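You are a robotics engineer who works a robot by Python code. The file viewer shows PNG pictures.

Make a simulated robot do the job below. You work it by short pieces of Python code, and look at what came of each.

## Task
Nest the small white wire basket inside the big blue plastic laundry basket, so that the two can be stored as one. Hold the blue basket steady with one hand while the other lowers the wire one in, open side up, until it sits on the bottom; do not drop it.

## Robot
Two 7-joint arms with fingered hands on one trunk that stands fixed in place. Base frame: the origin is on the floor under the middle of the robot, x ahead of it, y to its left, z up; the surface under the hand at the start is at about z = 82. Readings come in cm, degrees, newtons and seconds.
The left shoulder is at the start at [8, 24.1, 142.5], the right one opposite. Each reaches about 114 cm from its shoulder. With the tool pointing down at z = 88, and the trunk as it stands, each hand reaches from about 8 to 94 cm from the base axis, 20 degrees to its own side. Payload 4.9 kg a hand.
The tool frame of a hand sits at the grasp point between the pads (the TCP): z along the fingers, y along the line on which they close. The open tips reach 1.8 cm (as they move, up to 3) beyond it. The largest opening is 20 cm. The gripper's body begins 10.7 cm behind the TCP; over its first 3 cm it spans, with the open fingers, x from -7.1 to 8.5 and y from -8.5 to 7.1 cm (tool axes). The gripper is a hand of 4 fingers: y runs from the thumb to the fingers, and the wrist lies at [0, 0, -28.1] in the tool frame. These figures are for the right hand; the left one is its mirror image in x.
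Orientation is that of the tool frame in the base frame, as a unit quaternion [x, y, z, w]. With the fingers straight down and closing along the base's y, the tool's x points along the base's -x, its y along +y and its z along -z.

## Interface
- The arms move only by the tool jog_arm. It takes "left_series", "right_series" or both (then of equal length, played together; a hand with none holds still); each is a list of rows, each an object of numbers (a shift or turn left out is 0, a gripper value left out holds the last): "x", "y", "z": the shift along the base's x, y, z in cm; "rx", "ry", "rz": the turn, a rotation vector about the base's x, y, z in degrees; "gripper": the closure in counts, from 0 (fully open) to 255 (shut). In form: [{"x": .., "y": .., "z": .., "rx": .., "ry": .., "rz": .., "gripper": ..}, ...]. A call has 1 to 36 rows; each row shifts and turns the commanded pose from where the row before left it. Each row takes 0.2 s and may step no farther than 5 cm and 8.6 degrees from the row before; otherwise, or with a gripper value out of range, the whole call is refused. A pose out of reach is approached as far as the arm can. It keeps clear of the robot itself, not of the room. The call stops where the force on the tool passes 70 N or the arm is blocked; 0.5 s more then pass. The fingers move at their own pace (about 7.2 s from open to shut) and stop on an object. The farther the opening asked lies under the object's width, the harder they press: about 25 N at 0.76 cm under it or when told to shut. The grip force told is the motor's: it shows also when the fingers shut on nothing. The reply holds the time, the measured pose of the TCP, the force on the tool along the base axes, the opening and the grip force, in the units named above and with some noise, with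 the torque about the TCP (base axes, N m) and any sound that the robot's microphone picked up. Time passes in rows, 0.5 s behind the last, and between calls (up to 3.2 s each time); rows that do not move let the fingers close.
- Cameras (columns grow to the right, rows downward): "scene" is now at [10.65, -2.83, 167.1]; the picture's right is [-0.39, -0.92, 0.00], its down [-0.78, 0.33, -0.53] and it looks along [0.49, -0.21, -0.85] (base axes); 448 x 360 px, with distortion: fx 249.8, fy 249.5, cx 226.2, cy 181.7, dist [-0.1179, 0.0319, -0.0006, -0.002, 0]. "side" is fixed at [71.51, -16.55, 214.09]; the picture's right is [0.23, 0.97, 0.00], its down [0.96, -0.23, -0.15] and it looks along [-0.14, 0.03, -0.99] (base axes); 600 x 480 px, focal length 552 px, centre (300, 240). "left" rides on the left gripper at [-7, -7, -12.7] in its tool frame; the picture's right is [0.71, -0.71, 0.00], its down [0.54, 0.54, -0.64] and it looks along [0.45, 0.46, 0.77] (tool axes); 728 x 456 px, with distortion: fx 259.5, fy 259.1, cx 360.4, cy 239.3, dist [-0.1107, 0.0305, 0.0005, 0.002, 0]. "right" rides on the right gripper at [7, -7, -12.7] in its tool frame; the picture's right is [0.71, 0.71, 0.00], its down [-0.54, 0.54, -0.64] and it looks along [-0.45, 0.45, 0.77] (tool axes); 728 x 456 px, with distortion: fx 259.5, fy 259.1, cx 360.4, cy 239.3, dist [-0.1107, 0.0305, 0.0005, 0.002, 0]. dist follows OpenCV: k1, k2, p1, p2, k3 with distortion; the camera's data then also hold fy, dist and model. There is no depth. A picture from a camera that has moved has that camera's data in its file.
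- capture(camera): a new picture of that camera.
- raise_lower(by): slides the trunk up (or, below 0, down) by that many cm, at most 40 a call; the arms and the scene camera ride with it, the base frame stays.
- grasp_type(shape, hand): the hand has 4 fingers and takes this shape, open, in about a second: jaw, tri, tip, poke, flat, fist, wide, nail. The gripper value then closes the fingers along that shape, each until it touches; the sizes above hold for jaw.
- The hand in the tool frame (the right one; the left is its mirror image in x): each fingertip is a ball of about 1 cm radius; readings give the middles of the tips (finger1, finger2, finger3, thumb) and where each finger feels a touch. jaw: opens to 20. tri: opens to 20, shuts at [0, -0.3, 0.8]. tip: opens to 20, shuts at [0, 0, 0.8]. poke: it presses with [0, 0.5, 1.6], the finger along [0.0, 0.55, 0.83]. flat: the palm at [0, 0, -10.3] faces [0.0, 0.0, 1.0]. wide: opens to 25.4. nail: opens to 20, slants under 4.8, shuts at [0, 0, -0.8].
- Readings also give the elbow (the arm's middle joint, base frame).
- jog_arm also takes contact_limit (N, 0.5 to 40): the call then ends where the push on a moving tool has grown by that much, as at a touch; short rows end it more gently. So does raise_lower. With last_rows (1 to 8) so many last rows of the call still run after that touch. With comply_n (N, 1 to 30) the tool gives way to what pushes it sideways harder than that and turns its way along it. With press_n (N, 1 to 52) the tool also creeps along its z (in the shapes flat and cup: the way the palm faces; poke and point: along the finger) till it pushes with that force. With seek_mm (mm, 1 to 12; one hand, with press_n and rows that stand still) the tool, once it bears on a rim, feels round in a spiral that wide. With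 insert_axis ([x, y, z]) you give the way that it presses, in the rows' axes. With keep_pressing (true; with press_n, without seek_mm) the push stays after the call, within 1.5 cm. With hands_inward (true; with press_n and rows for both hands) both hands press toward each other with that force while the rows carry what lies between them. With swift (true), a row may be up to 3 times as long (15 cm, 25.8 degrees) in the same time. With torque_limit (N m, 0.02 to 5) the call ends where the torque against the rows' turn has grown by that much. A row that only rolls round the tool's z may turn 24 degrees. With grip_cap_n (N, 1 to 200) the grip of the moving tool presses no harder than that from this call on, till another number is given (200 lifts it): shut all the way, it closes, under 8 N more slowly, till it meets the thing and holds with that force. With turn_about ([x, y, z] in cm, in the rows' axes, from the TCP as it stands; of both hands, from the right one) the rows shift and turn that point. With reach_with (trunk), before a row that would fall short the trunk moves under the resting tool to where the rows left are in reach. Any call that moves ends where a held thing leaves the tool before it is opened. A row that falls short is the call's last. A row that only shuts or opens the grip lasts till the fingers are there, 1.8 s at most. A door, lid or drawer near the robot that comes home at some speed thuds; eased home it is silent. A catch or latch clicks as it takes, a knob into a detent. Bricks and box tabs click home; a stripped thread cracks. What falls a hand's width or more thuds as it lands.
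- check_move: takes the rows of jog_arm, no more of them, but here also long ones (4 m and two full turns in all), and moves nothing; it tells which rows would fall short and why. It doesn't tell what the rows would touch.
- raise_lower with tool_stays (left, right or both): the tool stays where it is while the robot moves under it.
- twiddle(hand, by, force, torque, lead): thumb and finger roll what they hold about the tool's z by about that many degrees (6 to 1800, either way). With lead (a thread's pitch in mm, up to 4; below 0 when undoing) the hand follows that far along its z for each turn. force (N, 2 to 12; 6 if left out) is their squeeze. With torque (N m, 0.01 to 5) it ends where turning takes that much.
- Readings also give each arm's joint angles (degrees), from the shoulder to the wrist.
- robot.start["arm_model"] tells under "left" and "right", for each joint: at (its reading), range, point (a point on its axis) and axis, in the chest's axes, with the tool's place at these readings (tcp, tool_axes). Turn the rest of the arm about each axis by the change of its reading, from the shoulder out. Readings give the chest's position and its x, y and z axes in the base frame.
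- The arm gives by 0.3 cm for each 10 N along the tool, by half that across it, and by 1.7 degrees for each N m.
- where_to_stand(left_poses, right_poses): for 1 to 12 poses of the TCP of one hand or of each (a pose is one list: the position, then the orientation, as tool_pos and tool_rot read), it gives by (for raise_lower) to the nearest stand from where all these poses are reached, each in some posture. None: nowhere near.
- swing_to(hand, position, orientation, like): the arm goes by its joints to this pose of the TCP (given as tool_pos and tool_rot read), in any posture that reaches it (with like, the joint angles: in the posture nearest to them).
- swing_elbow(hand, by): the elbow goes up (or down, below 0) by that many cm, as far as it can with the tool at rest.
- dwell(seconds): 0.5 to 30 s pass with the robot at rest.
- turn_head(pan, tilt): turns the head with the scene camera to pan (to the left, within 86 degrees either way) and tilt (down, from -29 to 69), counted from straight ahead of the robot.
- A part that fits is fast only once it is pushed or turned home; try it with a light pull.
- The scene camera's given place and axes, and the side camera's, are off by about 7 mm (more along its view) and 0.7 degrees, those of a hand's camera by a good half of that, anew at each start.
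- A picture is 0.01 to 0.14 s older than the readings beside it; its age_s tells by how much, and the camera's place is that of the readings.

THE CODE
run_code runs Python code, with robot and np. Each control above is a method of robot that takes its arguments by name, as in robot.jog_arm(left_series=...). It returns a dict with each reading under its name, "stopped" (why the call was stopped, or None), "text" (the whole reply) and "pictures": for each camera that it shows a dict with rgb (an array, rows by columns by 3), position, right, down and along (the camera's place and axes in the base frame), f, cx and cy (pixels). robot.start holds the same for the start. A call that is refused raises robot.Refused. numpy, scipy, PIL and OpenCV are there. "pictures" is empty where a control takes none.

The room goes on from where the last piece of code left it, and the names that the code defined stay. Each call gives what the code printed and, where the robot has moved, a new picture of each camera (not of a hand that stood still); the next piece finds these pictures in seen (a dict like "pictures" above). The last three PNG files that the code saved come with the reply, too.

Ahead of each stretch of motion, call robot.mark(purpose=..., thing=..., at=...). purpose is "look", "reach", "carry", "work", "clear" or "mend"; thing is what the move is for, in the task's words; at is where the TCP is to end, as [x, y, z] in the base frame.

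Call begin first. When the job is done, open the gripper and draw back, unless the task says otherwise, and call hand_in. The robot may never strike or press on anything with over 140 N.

Request:
begin()

```text
The code runs in /workdir/runs/start0.
clock: 0.0
left_tool_pos: [58.55, 5.29, 135.57]
left_tool_rot: [0.0, 1.0, 0.001, 0.0]
left_force: [0.2, 0.3, 0.7]
left_ft_torque: [0.0, 0.02, -0.02]
left_grip_width: 19.98
left_finger_force: 0.0
left_shape: jaw
left_fingertips: [[-11.02, 0.03, 0.79], [-0.06, 11.03, 0.83], [11.0, 0.0, 0.79], [0.02, -10.97, 0.76]]
left_joint angles: [33.0, 104.6, -73.3, 108.0, -71.0, 100.7, -11.0]
left_elbow: [46.27, 44.06, 154.9]
right_tool_pos: [64.48, -49.54, 132.6]
right_tool_rot: [0.001, 1.0, 0.001, 0.0]
right_force: [-0.3, 0.0, 0.0]
right_ft_torque: [0.0, 0.0, 0.01]
right_grip_width: 20.0
right_finger_force: 0.1
right_shape: jaw
right_fingertips: [[10.89, 0.0, 0.76], [-0.06, 10.98, 0.9], [-10.89, 0.05, 0.81], [-0.02, -11.02, 0.78]]
right_joint angles: [-21.9, 100.1, 76.4, 95.7, 78.6, 102.2, 13.8]
right_elbow: [50.13, -11.41, 151.01]
trunk travel left (down, up): [-44.3, 39.7]
chest position: [0.79, 0.02, 142.47]
chest axes: [[1.0, -0.0004, -0.0052], [0.0004, 1.0, 0.0], [0.0052, 0.0, 1.0]]
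head pan, tilt: [-22.7, 57.8]
at 0 s; pictures: scene, right, left, side
```

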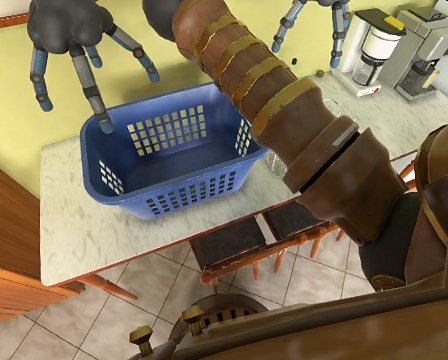

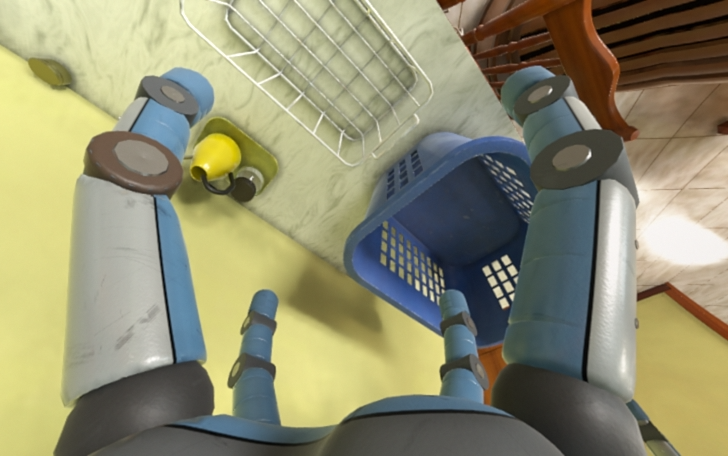

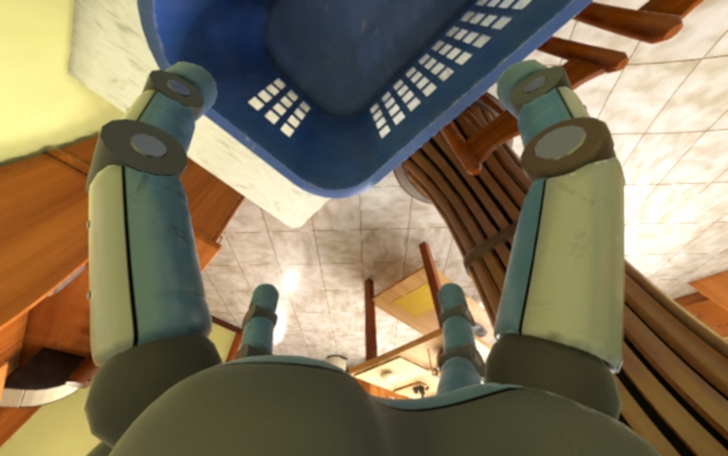

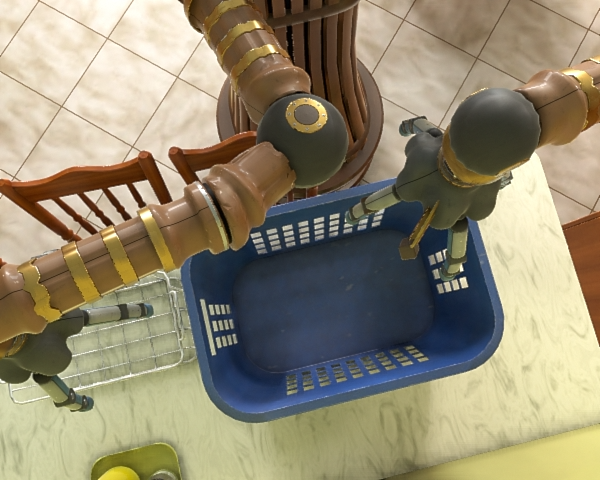

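```python
import numpy as np, cv2
from PIL import Image
S=robot.start
print(S.keys())
P=S['pictures']
for k,v in P.items():
    print(k,{a:b for a,b in v.items() if a!='rgb'})
print(S['arm_model'])
def save(p,name,scale=2,box=None):
    im=Image.fromarray(np.asarray(p['rgb']).astype(np.uint8))
    if box: im=im.crop(box)
    im=im.resize((int(im.width*scale),int(im.height*scale)),Image.LANCZOS); im.save(name)
save(P['side'],'side.png',2.5); save(P['right'],'right.png',2); save(P['scene'],'scene.png',3)
```

```text
dict_keys(['stopped', 'text', 'clock', 'left_tool_pos', 'left_tool_rot', 'left_force', 'left_ft_torque', 'left_grip_width', 'left_finger_force', 'left_shape', 'left_fingertips', 'left_joint angles', 'left_elbow', 'right_tool_pos', 'right_tool_rot', 'right_force', 'right_ft_torque', 'right_grip_width', 'right_finger_force', 'right_shape', 'right_fingertips', 'right_joint angles', 'right_elbow', 'trunk travel left (down, up)', 'chest position', 'chest axes', 'head pan, tilt', 'pictures', 'arm_model'])
scene {'position': array([ 10.65,  -2.83, 167.1 ]), 'right': array([-0.3856, -0.9227,  0.002 ]), 'down': array([-0.7838,  0.3264, -0.5283]), 'along': array([ 0.4868, -0.2053, -0.849 ]), 'f': 249.8, 'cx': 226.2, 'cy': 181.7, 'fy': 249.5, 'dist': array([-0.1179,  0.0319, -0.0006, -0.002 ,  0.    ]), 'model': 'radial', 'age_s': 0.044}
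right {'position': array([ 57.5 , -56.48, 145.19]), 'right': array([-0.7061,  0.7081,  0.0012]), 'down': array([0.5437, 0.5412, 0.6416]), 'along': array([ 0.4536,  0.4536, -0.767 ]), 'f': 259.5, 'cx': 360.4, 'cy': 239.3, 'fy': 259.1, 'dist': array([-0.1107,  0.0305,  0.0005,  0.002 ,  0.    ]), 'model': 'radial', 'age_s': 0.018}
left {'position': array([ 65.66,  -1.81, 148.27]), 'right': array([-7.078e-01, -7.064e-01, -4.000e-04]), 'down': array([-0.5413,  0.5422,  0.6426]), 'along': array([-0.4537,  0.455 , -0.7662]), 'f': 259.5, 'cx': 360.4, 'cy': 239.3, 'fy': 259.1, 'dist': array([-0.1107,  0.0305,  0.0005,  0.002 ,  0.    ]), 'model': 'radial', 'age_s': 0.038}
side {'position': array([ 71.51, -16.55, 214.09]), 'right': array([0.2284, 0.9736, 0.    ]), 'down': array([ 0.963 , -0.2259, -0.1472]), 'along': array([-0.1433,  0.0336, -0.9891]), 'f': 551.5, 'cx': 300.0, 'cy': 240.0, 'age_s': 0.085}
{'left': {'at': [32.96, 104.58, -73.31, 108.01, -70.97, 100.7, -11.02], 'range': [[-107.0, 107.0], [-66.0, 124.0], [-147.0, 147.0], [2.0, 147.0], [-164.0, 164.0], [-115.0, 115.0], [-172.0, 172.0]], 'point': [[7.19, 24.09, 11.08], [7.25, 24.09, 0.05], [18.13, 31.16, 3.49], [45.41, 44.15, 12.66], [51.64, 32.4, 16.51], [56.85, 5.32, 21.77], [56.93, 5.33, 14.77]], 'axis': [[-0.0052, 0.0, 1.0], [0.544, -0.8391, 0.0029], [-0.8107, -0.5265, -0.256], [0.3635, -0.1098, -0.9251], [-0.1857, 0.9645, -0.1875], [0.9815, 0.191, 0.0104], [-0.0106, -0.0001, 0.9999]], 'slides': [False, False, False, False, False, False, False], 'tcp': [57.15, 5.33, -6.3], 'tool_axes': [[-0.9999, 0.0002, -0.0106], [0.0002, 1.0, 0.0001], [0.0106, 0.0001, -0.9999]]}, 'right': {'at': [-21.89, 100.09, 76.41, 95.69, 78.6, 102.23, 13.84], 'range': [[-107.0, 107.0], [-66.0, 124.0], [-147.0, 147.0], [2.0, 147.0], [-164.0,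 164.0], [-115.0, 115.0], [-172.0, 172.0]], 'point': [[7.19, -24.09, 11.08], [7.25, -24.09, 0.05], [19.5, -19.17, 2.47], [49.4, -11.47, 9.07], [56.34, -22.87, 12.73], [62.83, -49.52, 18.74], [62.9, -49.52, 11.74]], 'axis': [[0.0052, 0.0, -1.0], [0.3729, -0.9279, 0.002], [0.9126, 0.3671, 0.18], [0.2506, -0.1545, -0.9557], [0.231, -0.9491, 0.214], [0.9711, 0.2385, 0.0093], [0.0096, 0.0, -1.0]], 'slides': [False, False, False, False, False, False, False], 'tcp': [63.1, -49.52, -9.33], 'tool_axes': [[-1.0, 0.0007, -0.0096], [0.0007, 1.0, 0.0], [0.0096, 0.0, -1.0]]}}
at 0 s; pictures: side.png, right.png, scene.png
```

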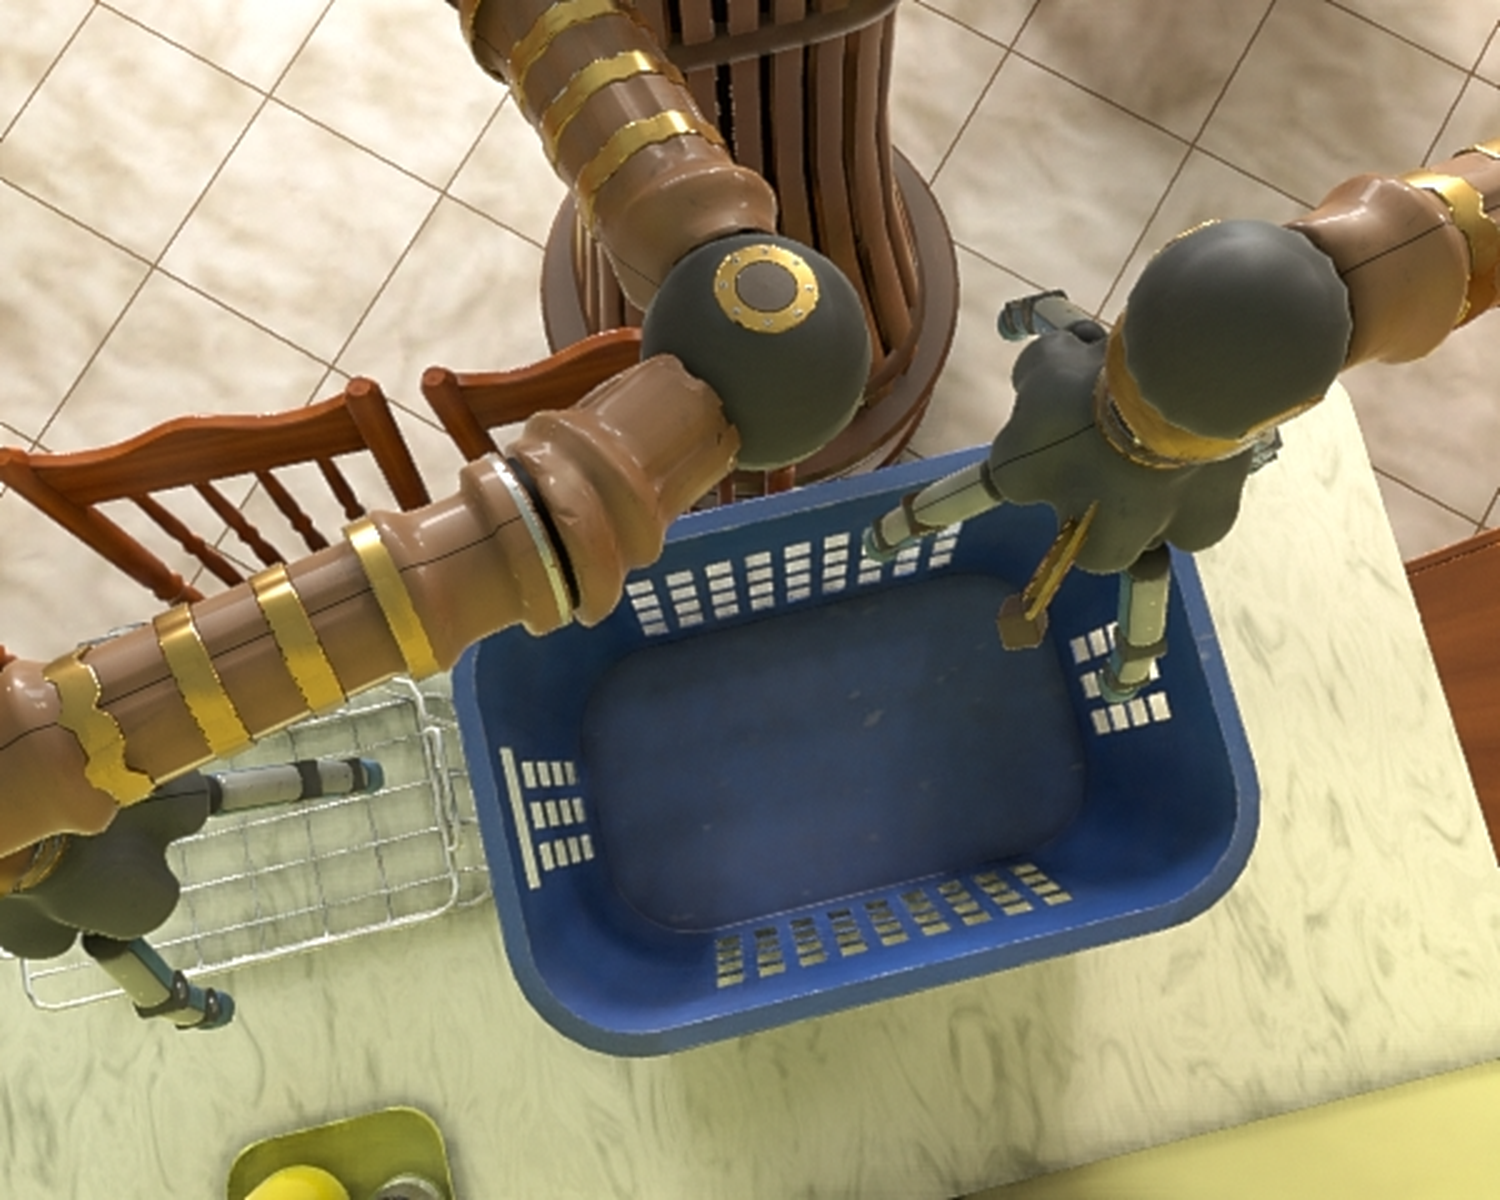

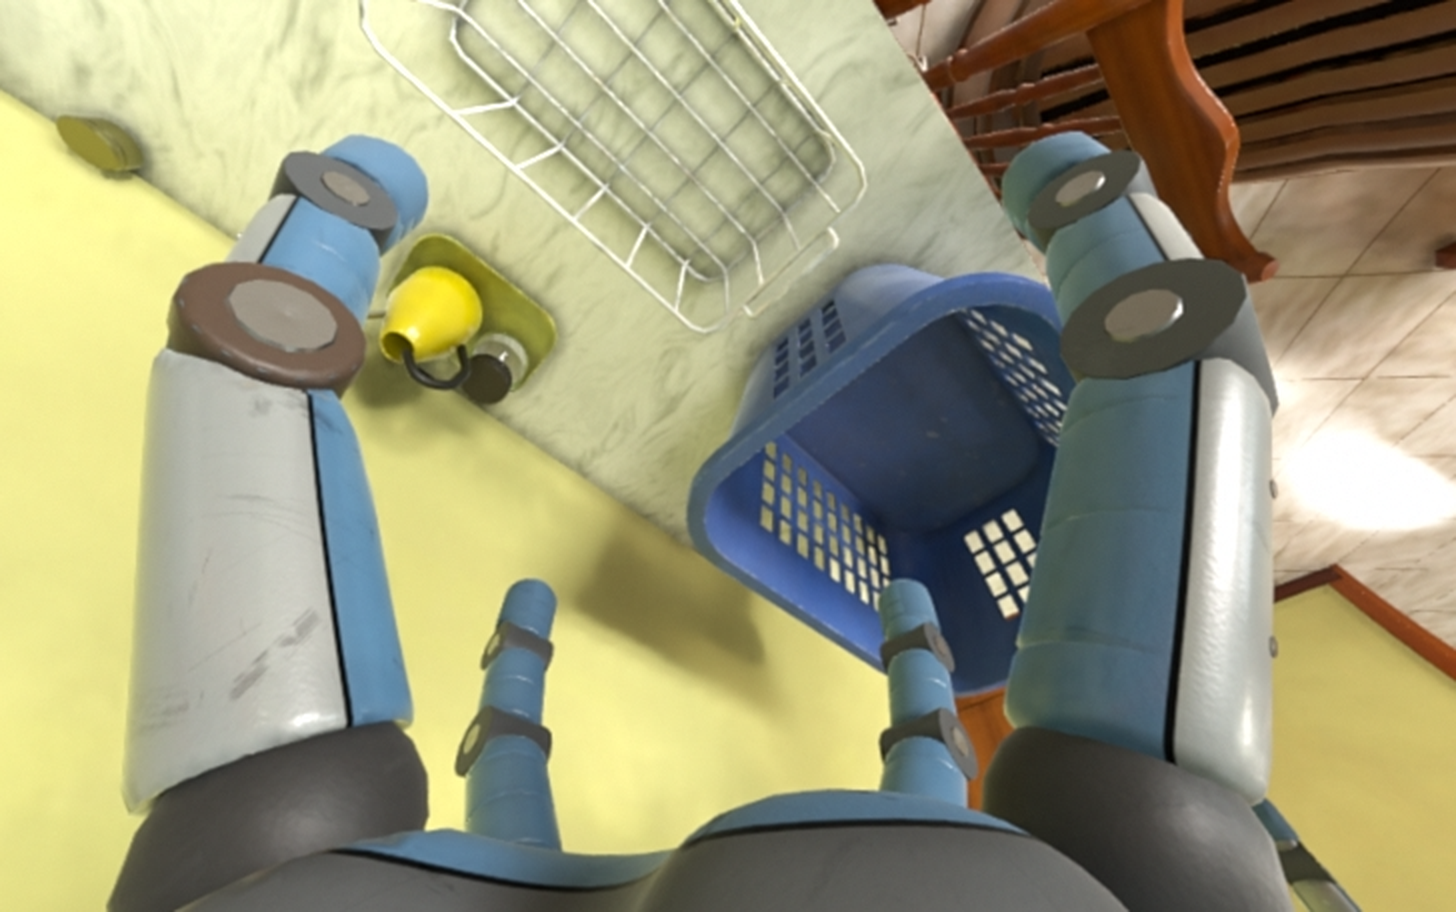

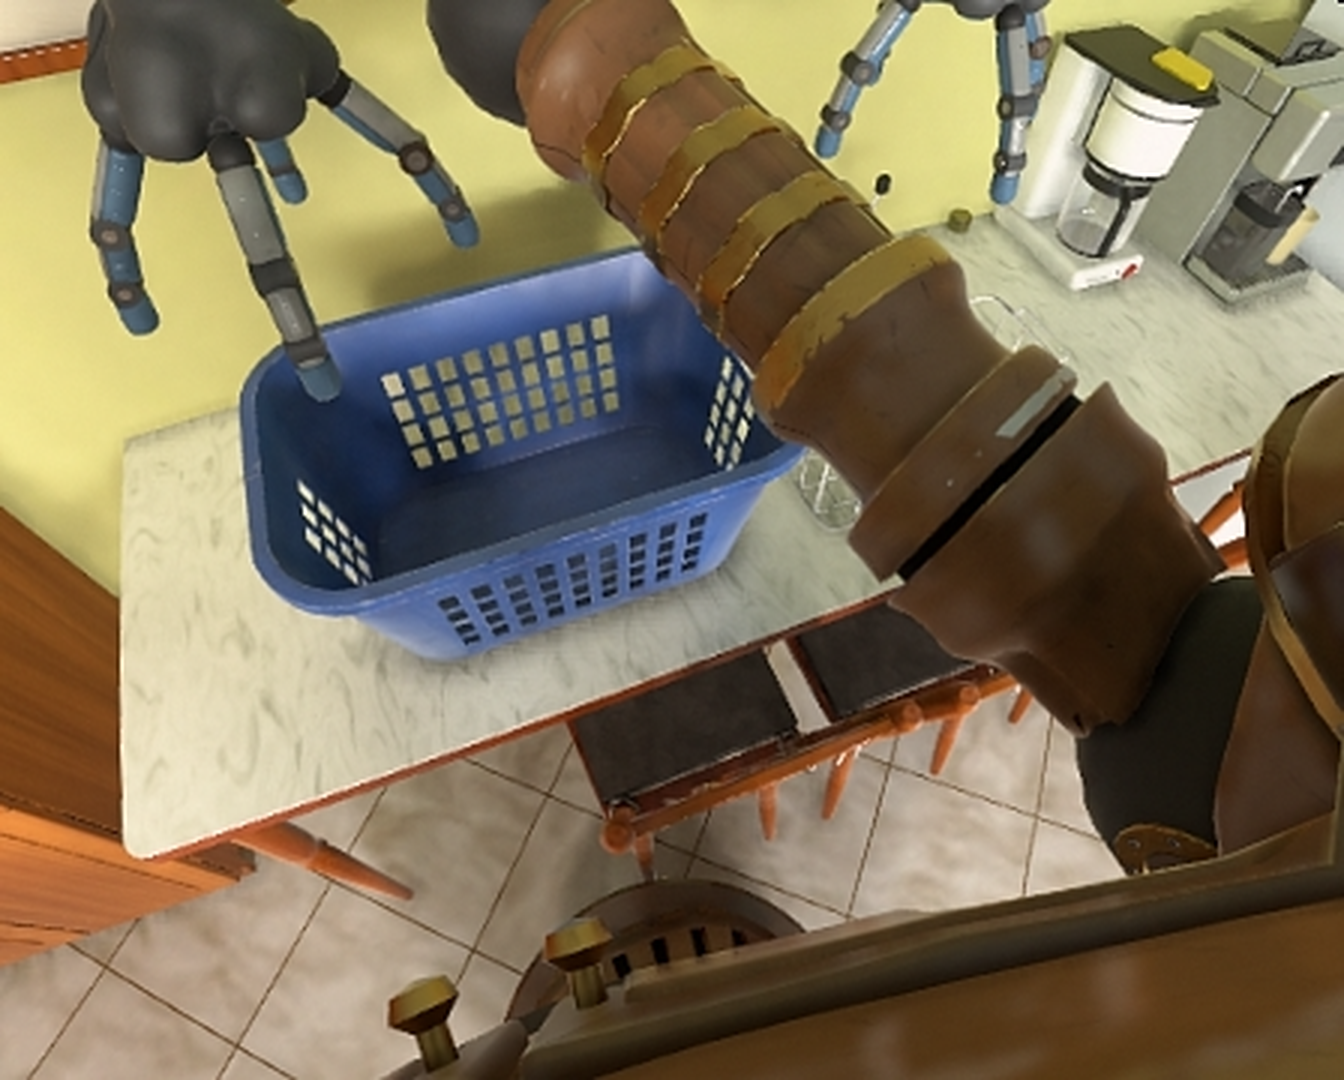

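```python
def Kd(p):
    K=np.array([[p['f'],0,p['cx']],[0,p.get('fy',p['f']),p['cy']],[0,0,1.]]); d=np.array(p.get('dist',np.zeros(5)),float)
    return K,d
def Rm(p): return np.array([p['right'],p['down'],p['along']],float)
def ray(p,u,v):
    K,d=Kd(p)
    n=cv2.undistortPointsIter(np.array([[[u,v]]],float),K,d,None,None,(3,100,1e-9))[0,0]
    r=Rm(p).T@np.array([n[0],n[1],1]); return np.array(p['position'],float), r/np.linalg.norm(r)
def onz(p,u,v,z):
    o,r=ray(p,u,v); return o+r*(z-o[2])/r[2]
def proj(p,X):
    X=np.atleast_2d(np.array(X,float)); K,d=Kd(p)
    c=(X-np.array(p['position']))@Rm(p).T
    uv,_=cv2.projectPoints(c,np.zeros(3),np.zeros(3),K,d); return uv[:,0,:]
def tri(*obs):
    A=np.zeros((3,3));b=np.zeros(3);L=[]
    for p,u,v in obs:
        o,r=ray(p,u,v); M=np.eye(3)-np.outer(r,r); A+=M;b+=M@o;L.append((o,M))
    X=np.linalg.solve(A,b); return X.round(2),[round(float(np.linalg.norm(M@(X-o))),2) for o,M in L]
def crop(p,name,box,scale=5,grid=10,pts=None):
    im=np.asarray(p['rgb']).astype(np.uint8)[box[1]:box[3],box[0]:box[2]]
    im=cv2.resize(im,None,fx=scale,fy=scale,interpolation=cv2.INTER_CUBIC)
    im=np.ascontiguousarray(im)
    if grid:
        for u in range((box[0]//grid+1)*grid,box[2],grid):
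            x=int((u-box[0]+.5)*scale); cv2.line(im,(x,0),(x,8),(255,0,0),1)
            if u%(2*grid)==0: cv2.putText(im,str(u),(x-12,20),0,.4,(255,0,0),1)
        for v in range((box[1]//grid+1)*grid,box[3],grid):
            y=int((v-box[1]+.5)*scale); cv2.line(im,(0,y),(8,y),(255,0,0),1)
            if v%(2*grid)==0: cv2.putText(im,str(v),(10,y+4),0,.4,(255,0,0),1)
    if pts is not None:
        for X,c in pts:
            for u,v in proj(p,X):
                if abs(u)<5000 and abs(v)<5000: cv2.circle(im,(int((u-box[0]+.5)*scale),int((v-box[1]+.5)*scale)),1,c,-1)
    Image.fromarray(im).save(name)
crop(P['side'],'a.png',(0,230,230,430),6)
crop(P['right'],'b.png',(160,0,460,190),5)
crop(P['left'],'c.png',(100,0,640,240),2.5)
```

```text
at 0 s; pictures: a.png, b.png, c.png
```

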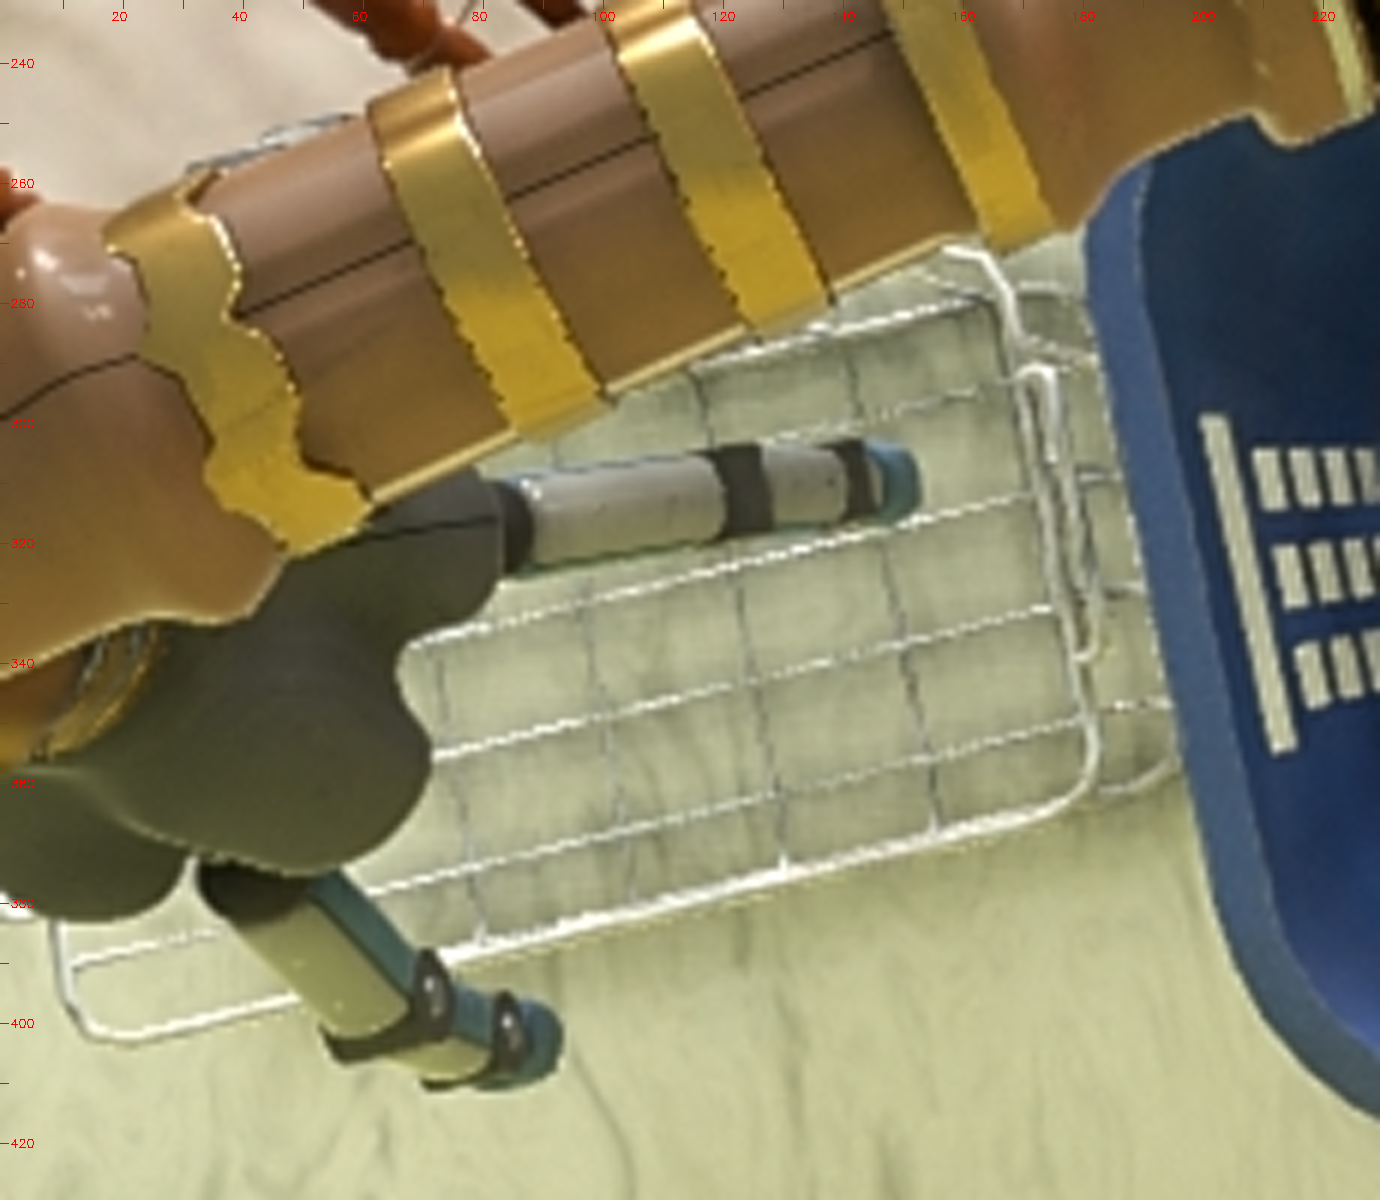

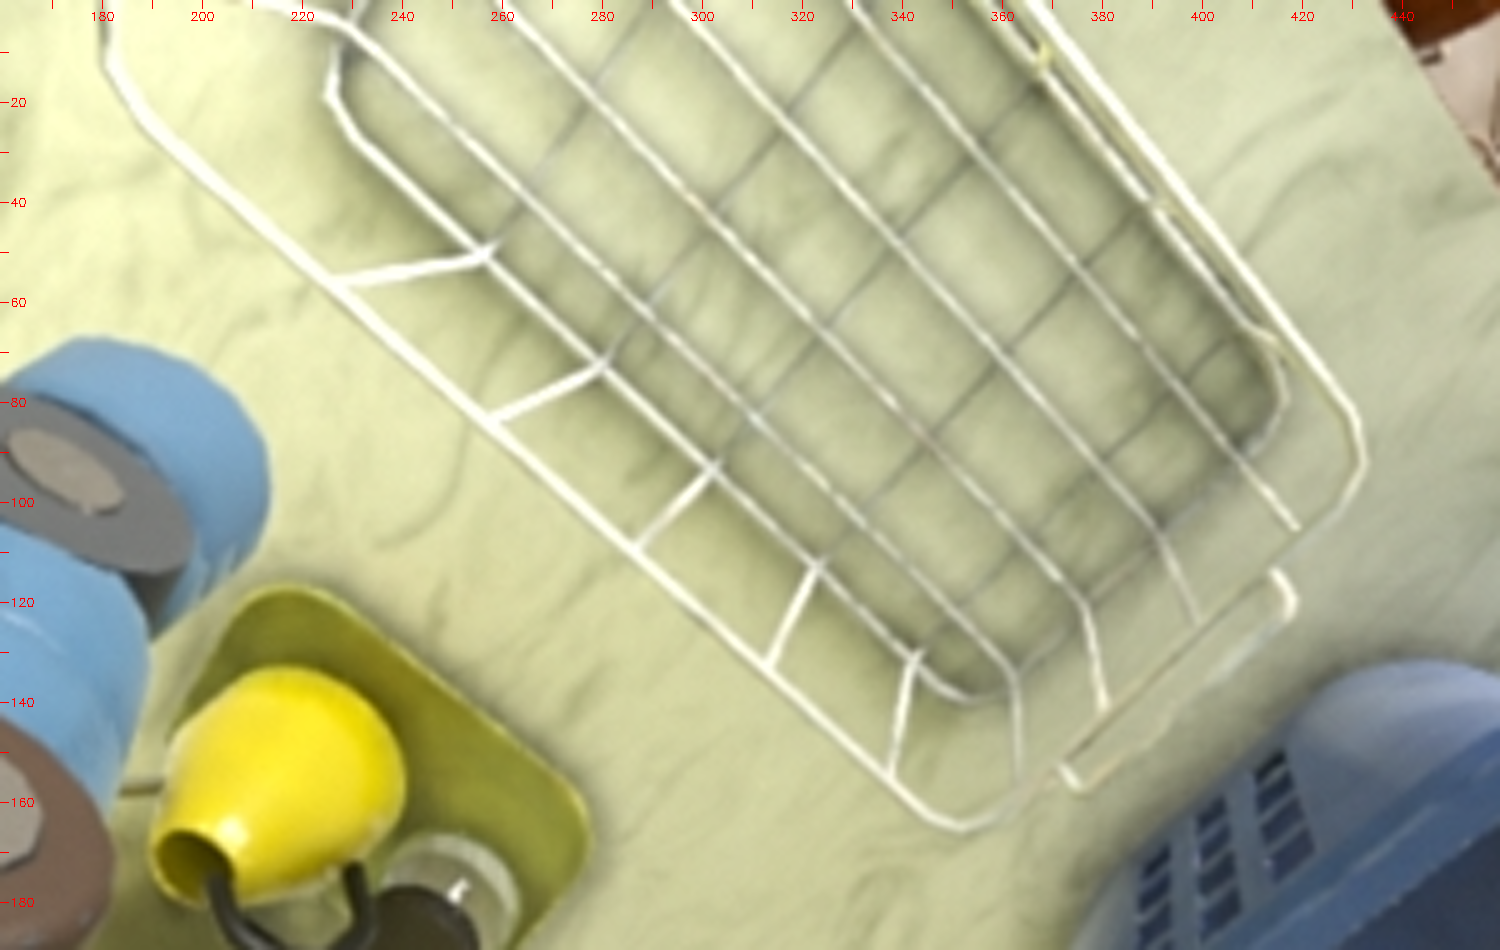

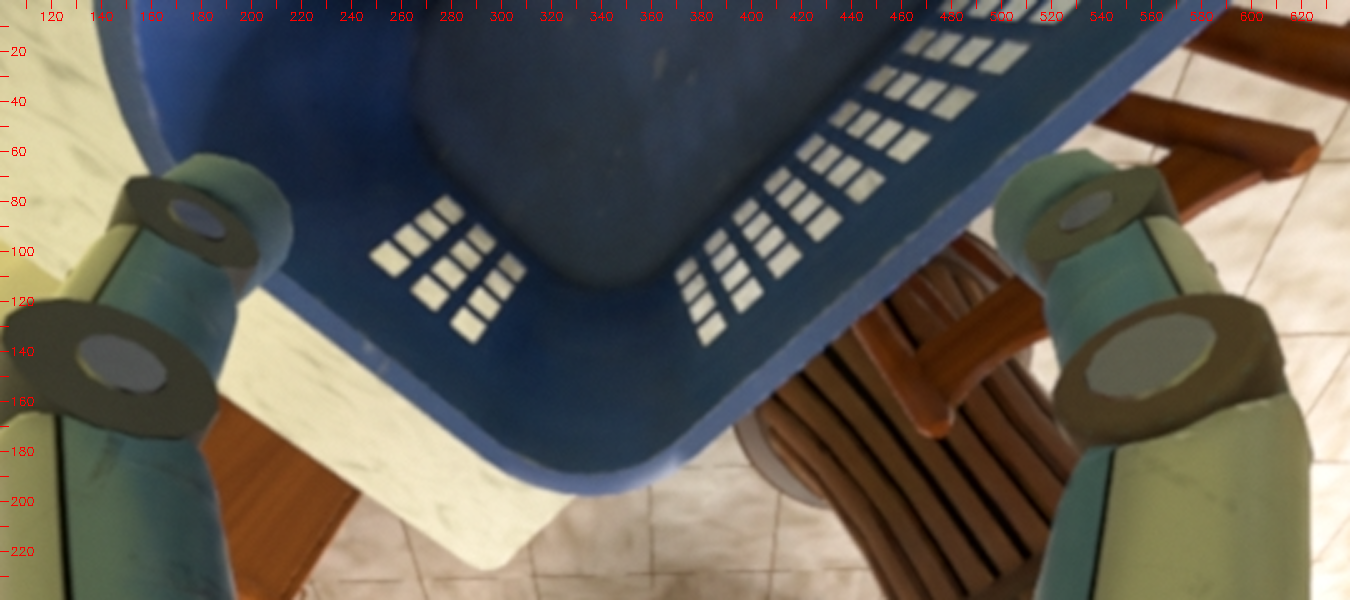

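```python
sd,rt,lf,sc=P['side'],P['right'],P['left'],P['scene']
for a,b in [((337.5,155),(155.5,367.5)),((313,133),(130.5,373.7)),((286.5,109.5),(105,380)),((257,83.5),(80,386.3)),((372,153),(178.5,339)),((414,113.5),(169.5,291.5)),((419,105),(168.7,286)),((363.5,157),(180.5,348.5))]:
    print(tri((rt,*a),(sd,*b)))
print('bottom')
for uv in [(257,51),(280,73),(302,93.5),(323,112.5),(342,131.5),(362,134),(376,120),(391.5,106),(407,90),(229,5),(368,13),(391,41)]:
    print(uv,onz(rt,*uv,82.4).round(1))
for z in (91,92,93):
  print(z,[onz(rt,*uv,z).round(1) for uv in [(180,5),(226.5,56),(337.5,155),(363.5,157),(419,105),(429,81),(366,0)]])
  print(z,[onz(sd,*uv,z).round(1) for uv in [(10,390),(80,386.3),(155.5,367.5),(180.5,348.5),(168.7,286),(158,270.5)]])
# blue rim
from scipy.optimize import least_squares
obs=[(sd,np.array([(700,1050),(900,998),(1150,933),(1230,885),(1259,800),(1235,680),(1205,575),(455,680),(475,820),(505,950),(560,1030),(630,1056),(720,505),(850,476),(980,447)])/2.5),
(lf,np.array([(100,20),(125,110),(270,293),(400,395),(500,470),(590,495),(680,467),(780,388),(950,245),(1130,90),(1220,12)])/2.5+[100,0]),
(sc,np.array([(240,400),(245,500),(258,570),(330,615),(500,570),(700,510),(795,462),(620,252),(450,290),(330,325)])/3),
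(rt,np.array([(688,510),(700,555),(800,620),(875,668),(980,273),(1040,285)])/2)]
def rr(q,cx,cy,a,b,r,th):
    c,s=np.cos(th),np.sin(th); d=q[:,:2]-[cx,cy]; x=np.abs(d@[c,s]); y=np.abs(d@[-s,c])
    dx=x-(a-r);dy=y-(b-r)
    return np.hypot(np.maximum(dx,0),np.maximum(dy,0))+np.minimum(np.maximum(dx,dy),0)-r
def res(w):
    return np.concatenate([rr(np.array([onz(p,u-.5,v-.5,w[6]) for u,v in uv]),*w[:6]) for p,uv in obs])
f=least_squares(res,[68,-10,18,27,7,0,108],loss='soft_l1',f_scale=.5);print(f.x.round(2),np.degrees(f.x[5]),f.fun.round(1))
BL=f.x
```

```text
(array([ 73.4 , -46.88,  99.97]), [0.34, 0.34])
(array([ 73.61, -52.42,  98.94]), [0.19, 0.19])
(array([ 73.8 , -58.14,  98.02]), [0.03, 0.03])
(array([ 74.07, -64.17,  96.64]), [0.27, 0.27])
(array([ 69.07, -41.89,  97.73]), [0.07, 0.07])
(array([ 58.95, -41.88,  97.43]), [0.07, 0.07])
(array([ 57.54, -42.06,  96.23]), [0.16, 0.16])
(array([ 71.07, -42.12,  96.58]), [0.06, 0.06])
bottom
(257, 51) [ 73.9 -70.1  82.4]
(280, 73) [ 74.  -64.2  82.4]
(302, 93.5) [ 74.  -58.2  82.4]
(323, 112.5) [ 73.9 -52.2  82.4]
(342, 131.5) [ 74.1 -46.1  82.4]
(362, 134) [ 71.1 -42.3  82.4]
(376, 120) [ 66.5 -42.3  82.4]
(391.5, 106) [ 61.9 -42.1  82.4]
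(407, 90) [ 57.3 -42.3  82.4]
(229, 5) [ 71.2 -78.2  82.4]
(368, 13) [ 53.8 -58.2  82.4]
(391, 41) [ 53.7 -51.6  82.4]
91 [array([ 74.9, -81.1,  91. ]), array([ 76.1, -71.9,  91. ]), array([ 76.2, -44.8,  91. ]), array([ 72.6, -40.4,  91. ]), array([ 57.4, -40.5,  91. ]), array([ 53.4, -42.6,  91. ]), array([ 53.3, -59.4,  91. ])]
91 [array([ 71.3, -81.1,  91. ]), array([ 74. , -66.2,  91. ]), array([ 73.9, -49.5,  91. ]), array([ 71.1, -43.4,  91. ]), array([ 57.1, -43.2,  91. ]), array([ 53.1, -44.9,  91. ])]
92 [array([ 74.6, -80.7,  92. ]), array([ 75.8, -71.7,  92. ]), array([ 75.8, -45. ,  92. ]), array([ 72.3, -40.7,  92. ]), array([ 57.4, -40.8,  92. ]), array([ 53.4, -42.8,  92. ]), array([ 53.4, -59.3,  92. ])]
92 [array([ 71.3, -80.6,  92. ]), array([ 74. , -65.8,  92. ]), array([ 73.8, -49.2,  92. ]), array([ 71.1, -43.1,  92. ]), array([ 57.2, -43. ,  92. ]), array([ 53.3, -44.7,  92. ])]
93 [array([ 74.3, -80.2,  93. ]), array([ 75.4, -71.4,  93. ]), array([ 75.5, -45.2,  93. ]), array([ 72., -41.,  93.]), array([ 57.4, -41.1,  93. ]), array([ 53.5, -43.1,  93. ]), array([ 53.5, -59.3,  93. ])]
93 [array([ 71.3, -80.1,  93. ]), array([ 74. , -65.4,  93. ]), array([ 73.8, -48.9,  93. ]), array([ 71.1, -42.9,  93. ]), array([ 57.3, -42.8,  93. ]), array([ 53.4, -44.4,  93. ])]
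[ 6.8330e+01 -7.9200e+00  1.9940e+01  2.9220e+01  1.1370e+01 -1.0000e-02
  1.0817e+02] -0.7504871033656951 [-0.  -0.5 -1.  -0.2  0.3  0.6  0.5 -0.2  0.1 -0.3 -0.2 -0.2  0.1  0.2
  0.3  0.1  0.2  0.  -0.  -0.   0.1 -0.2 -0.1 -0.3 -0.6 -0.7 -0.2 -0.4
 -0.6 -0.2  0.   0.7  0.5 -0.4  0.6  0.3  0.   0.8  0.3  0.1  0.4 -0. ]
at 0 s; pictures: none, as the robot has not moved
```

```python
from scipy.spatial.transform import Rotation as Ro
np.set_printoptions(suppress=True,precision=2,linewidth=160)
def onplane(p,u,v,n,X0):
    o,r=ray(p,u,v); n=np.array(n,float); return o+r*((np.array(X0)-o)@n)/(r@n)
L0=np.array(S['left_tool_pos']);R0=np.array(S['right_tool_pos'])
for uv in [(330,85),(413,157),(452,208),(462,232),(122,150),(112,237),(127,293),(140,318)]:
    print(onplane(sc,uv[0]/3-.5,uv[1]/3-.5,[1,0,0],L0)-L0)
print('blue bottom',[onz(sd,u/2.5-.5,v/2.5-.5,82.5) for u,v in [(583,740),(603,850),(1062,660),(1085,770),(780,615),(850,898)]])
print('blue rim inner',[onz(sd,u/2.5-.5,v/2.5-.5,108.2) for u,v in [(495,800),(1192,650),(780,514),(880,982)]])
print('blue rim outer',[onz(sd,u/2.5-.5,v/2.5-.5,108.2) for u,v in [(472,805),(1222,645),(777,492),(885,1002)]])
for z in (96,97):
  print(z,[onz(rt,*uv,z).round(1) for uv in [(180,5),(226.5,56),(337.5,155),(363.5,157),(419,105),(429,81),(366,0)]])
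  print(z,[onz(sd,*uv,z).round(1) for uv in [(10,390),(80,386.3),(155.5,367.5),(180.5,348.5),(168.7,286),(158,270.5)]])
print(tri((rt,376,157.5),(sd,181,338.5)),tri((rt,418,121),(sd,174,291.5)))
for rz in (90,-90):
    r=robot.check_move(right_series=[dict(x=-.5,y=-10.8,z=-25,rz=rz),dict(z=-12),dict(z=32),dict(x=4,y=52),dict(z=-32)],left_series=[dict(x=10,y=17,z=-18,rz=45),dict(z=-10,y=-2,rx=-15),{}, {}, {}])
    print(r)
```

```text
[ 0.   -6.57 11.36]
[ 0.   -9.93  6.02]
[  0.   -11.47   1.89]
[  0.   -11.71  -0.09]
[ 0.    5.39 10.6 ]
[0.   8.64 5.96]
[-0.    9.91  2.19]
[ 0.   10.19  0.22]
blue bottom [array([ 61.78, -30.7 ,  82.5 ]), array([ 72.27, -31.04,  82.5 ]), array([64.8 , 15.63, 82.5 ]), array([75.41, 15.02, 82.5 ]), array([54.38, -9.69, 82.5 ]), array([81.86, -9.5 , 82.5 ])]
blue rim inner [array([ 66.59, -35.41, 108.2 ]), array([ 67.65,  19.32, 108.2 ]), array([ 49.95,  -9.18, 108.2 ]), array([ 86.31, -10.16, 108.2 ])]
blue rim outer [array([ 66.56, -37.18, 108.2 ]), array([ 67.81,  21.69, 108.2 ]), array([ 48.18,  -9.  , 108.2 ]), array([ 87.8 , -10.15, 108.2 ])]
96 [array([ 73.3, -78.9,  96. ]), array([ 74.4, -70.5,  96. ]), array([ 74.5, -45.8,  96. ]), array([ 71.2, -41.9,  96. ]), array([ 57.4, -42. ,  96. ]), array([ 53.7, -43.9,  96. ]), array([ 53.7, -59.1,  96. ])]
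96 [array([ 71.3, -78.5,  96. ]), array([ 73.9, -64.2,  96. ]), array([ 73.8, -48.1,  96. ]), array([ 71.1, -42.3,  96. ]), array([ 57.7, -42.1,  96. ]), array([ 53.9, -43.7,  96. ])]
97 [array([ 73. , -78.4,  97. ]), array([ 74. , -70.2,  97. ]), array([ 74.1, -46.1,  97. ]), array([ 70.9, -42.2,  97. ]), array([ 57.4, -42.2,  97. ]), array([ 53.8, -44.1,  97. ]), array([ 53.8, -59.1,  97. ])]
97 [array([ 71.3, -78. ,  97. ]), array([ 73.9, -63.8,  97. ]), array([ 73.7, -47.9,  97. ]), array([ 71.1, -42.1,  97. ]), array([ 57.8, -41.9,  97. ]), array([ 54. , -43.5,  97. ])]
(array([ 69.  , -41.09,  98.76]), [0.19, 0.19]) (array([ 59.24, -40.73,  98.47]), [0.1, 0.1])
{'stopped': None, 'text': 'every row is in reach\nleft fingertips at the last pose, as now bent (base frame): [[76.2, 27.6, 104.9], [60.6, 27.6, 104.9], [60.6, 12.6, 108.9], [76.2, 12.6, 108.9]]\nright fingertips at the last pose, as now bent (base frame): [[67.8, -19.2, 94.8], [56.9, -8.3, 94.8], [67.8, 2.6, 94.8], [78.8, -8.3, 94.8]]', 'every row is in reach': '', 'left fingertips at the last pose, as now bent (base frame)': [[76.2, 27.6, 104.9], [60.6, 27.6, 104.9], [60.6, 12.6, 108.9], [76.2, 12.6, 108.9]], 'right fingertips at the last pose, as now bent (base frame)': [[67.8, -19.2, 94.8], [56.9, -8.3, 94.8], [67.8, 2.6, 94.8], [78.8, -8.3, 94.8]], 'pictures': {}}
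{'stopped': None, 'text': 'every row is in reach\nleft fingertips at the last pose, as now bent (base frame): [[76.2, 27.6, 104.9], [60.6, 27.6, 104.9], [60.6, 12.6, 108.9], [76.2, 12.6, 108.9]]\nright fingertips at the last pose, as now bent (base frame): [[67.8, 2.6, 94.8], [78.7, -8.3, 94.8], [67.8, -19.2, 94.8], [56.8, -8.3, 94.8]]', 'every row is in reach': '', 'left fingertips at the last pose, as now bent (base frame)': [[76.2, 27.6, 104.9], [60.6, 27.6, 104.9], [60.6, 12.6, 108.9], [76.2, 12.6, 108.9]], 'right fingertips at the last pose, as now bent (base frame)': [[67.8, 2.6, 94.8], [78.7, -8.3, 94.8], [67.8, -19.2, 94.8], [56.8, -8.3, 94.8]], 'pictures': {}}
at 0 s; pictures: scene, side
```

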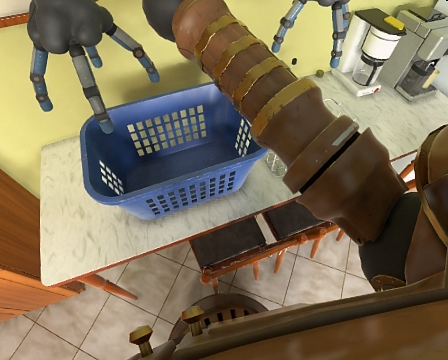

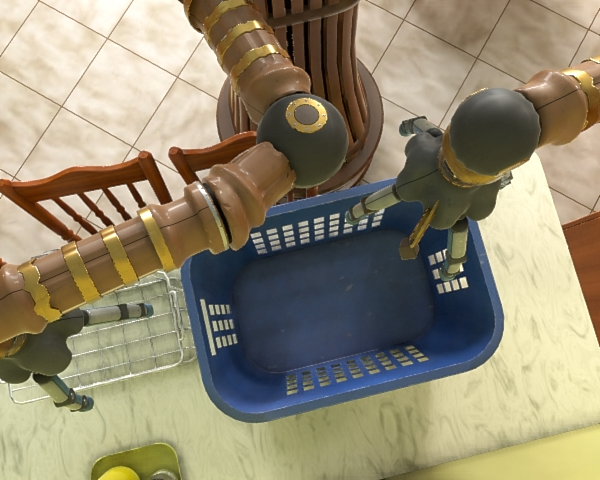

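```python
Rdown=Ro.from_quat([0,1,0,0])
def ease(n):
    t=np.linspace(0,1,n+1); return t*t*(3-2*t)
def rows_from(pts,rots=None,grip=None):
    out=[]
    for i in range(1,len(pts)):
        d=pts[i]-pts[i-1]; row=dict(x=float(d[0]),y=float(d[1]),z=float(d[2]))
        if rots is not None:
            w=(rots[i]*rots[i-1].inv()).as_rotvec(degrees=True); row.update(rx=float(w[0]),ry=float(w[1]),rz=float(w[2]))
        if grip is not None: row['gripper']=grip
        out.append(row)
    return out
def line(st,hand,pos,rot,n,grip=None):
    p0=np.array(st[hand+'_tool_pos']); r0=Ro.from_quat(st[hand+'_tool_rot']); s=ease(n)
    pts=[p0+(np.array(pos)-p0)*k for k in s]
    rots=None
    if rot is not None:
        w=(rot*r0.inv()).as_rotvec(); rots=[Ro.from_rotvec(w*k)*r0 for k in s]
    return rows_from(pts,rots,grip)
RR=Ro.from_euler('z',90,degrees=True)*Rdown
RL=Ro.from_euler('x',-12,degrees=True)*Ro.from_euler('z',44.3,degrees=True)*Rdown
zl=RL.apply([0,0,1]); print(zl)
GL=np.array([68.3,20.2,107.0]); preL=GL-8*zl
preR=np.array([63.9,-60.2,104.])
robot.mark(purpose='reach',thing='small white wire basket (right hand) and rim of the blue laundry basket (left hand)',at=preR.tolist())
st=robot.grasp_type(shape='wide',hand='right'); print(st['right_fingertips'],st['right_grip_width'])
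st=robot.jog_arm(left_series=line(st,'left',preL,RL,18,120),right_series=line(st,'right',preR,RR,18))
print(st['text'])
```

```text
[ 0.   -0.21 -0.98]
[[13.68, -0.03, -0.81], [-0.01, 13.71, -0.81], [-13.7, -0.04, -0.85], [-0.1, -13.82, -1.13]] 25.1
clock: 5.5
left_tool_pos: [68.25, 21.75, 114.96]
left_tool_rot: [-0.376, 0.921, -0.097, -0.039]
left_force: [0.5, 0.7, 0.2]
left_ft_torque: [0.01, -0.02, 0.02]
left_grip_width: 10.52
left_finger_force: 0.1
left_shape: jaw
left_fingertips: [[-6.18, -0.08, 0.8], [0.06, 6.27, 0.8], [6.19, -0.04, 0.8], [0.09, -6.3, 0.83]]
left_joint angles: [52.6, 86.3, -87.0, 104.0, -85.7, 84.2, 5.3]
left_elbow: [38.35, 57.43, 140.23]
right_tool_pos: [63.68, -60.23, 104.02]
right_tool_rot: [0.707, -0.707, 0.001, 0.0]
right_force: [-0.1, -0.3, -0.1]
right_ft_torque: [-0.01, 0.0, 0.01]
right_grip_width: 25.39
right_finger_force: 0.0
right_shape: wide
right_fingertips: [[13.78, 0.0, -0.94], [0.04, 13.83, -0.88], [-13.86, 0.02, -0.85], [0.0, -13.74, -1.19]]
right_joint angles: [-9.7, 87.1, 100.1, 90.3, 93.2, 79.8, -81.3]
right_elbow: [53.04, -20.56, 139.84]
left joints allow a turn about the tool's z of: [170.0, -170.0]
right joints allow a turn about the tool's z of: [250.0, -90.0]
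trunk travel left (down, up): [-44.3, 39.7]
chest position: [0.88, 0.07, 142.95]
chest axes: [[1.0, 0.0, -0.0053], [0.0, 1.0, -0.0004], [0.0053, 0.0004, 1.0]]
head pan, tilt: [-22.7, 57.8]
at 6 s; pictures: scene, right, left, side
```

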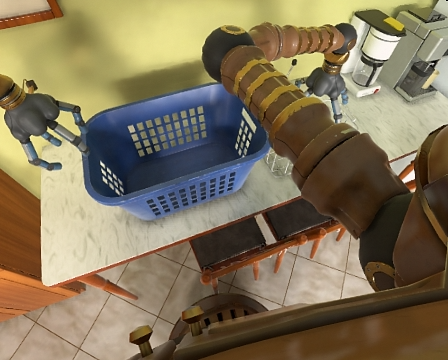

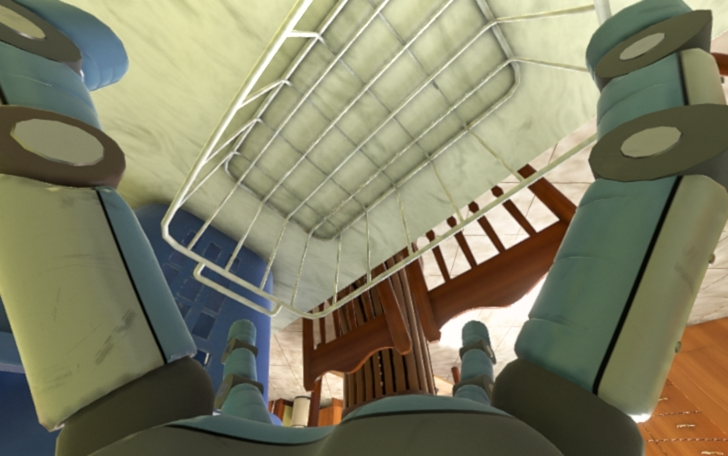

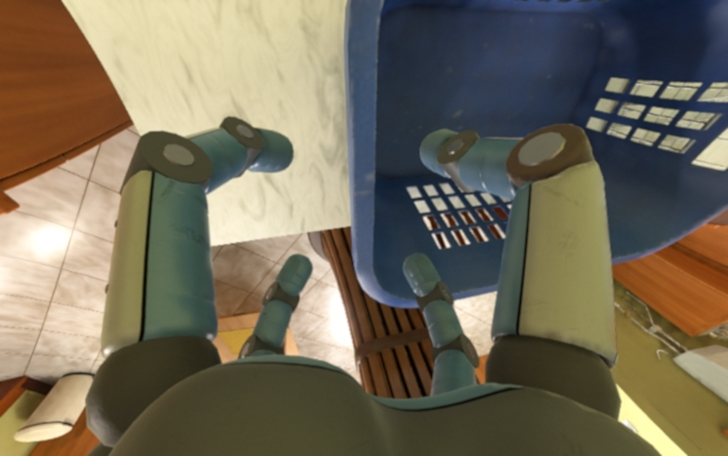

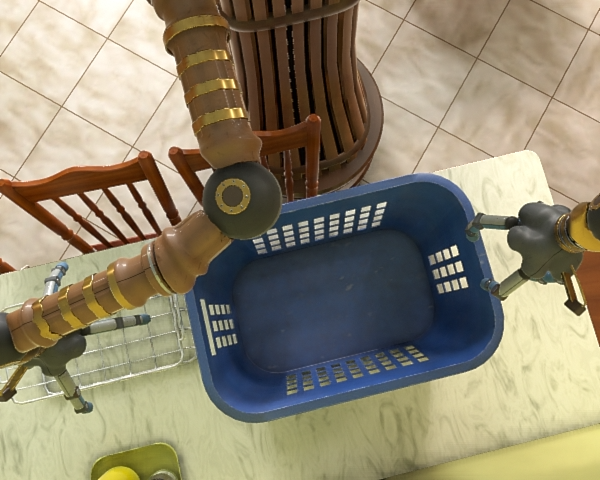

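```python
P1=dict(seen)
def rrect(cx,cy,a,b,r,th,z,n=25):
    pts=[]
    for k,(sx,sy) in enumerate([(1,1),(-1,1),(-1,-1),(1,-1)]):
        for t in np.linspace(k*np.pi/2,(k+1)*np.pi/2,8): pts.append([sx*(a-r)+r*np.cos(t),sy*(b-r)+r*np.sin(t)])
    pts=np.array(pts+[pts[0]]); L=np.r_[0,np.cumsum(np.linalg.norm(np.diff(pts,axis=0),axis=1))]; s=np.arange(0,L[-1],.7)
    q=np.c_[np.interp(s,L,pts[:,0]),np.interp(s,L,pts[:,1])]
    c,sn=np.cos(th),np.sin(th); q=q@np.array([[c,sn],[-sn,c]])+[cx,cy]
    return np.c_[q,np.full(len(q),z)]
W=[(rrect(63.9,-60.2,10.15,18.1,2.5,0,96.7),(255,0,0)),(rrect(63.9,-60.2,10.15,18.1,2.5,0,82.4),(0,0,255))]
B=[(rrect(*BL),(255,0,0)),(rrect(BL[0],BL[1],BL[2]-2,BL[3]-2,BL[4]-2,BL[5],BL[6]),(0,255,0))]
crop(P1['right'],'a.png',(120,0,660,360),2.8,20,W)
crop(P1['left'],'b.png',(200,0,728,360),2.8,20,B)
crop(P1['scene'],'c.png',(0,40,380,240),4,20,W+B)
```

```text
at 6 s; pictures: a.png, b.png, c.png
```

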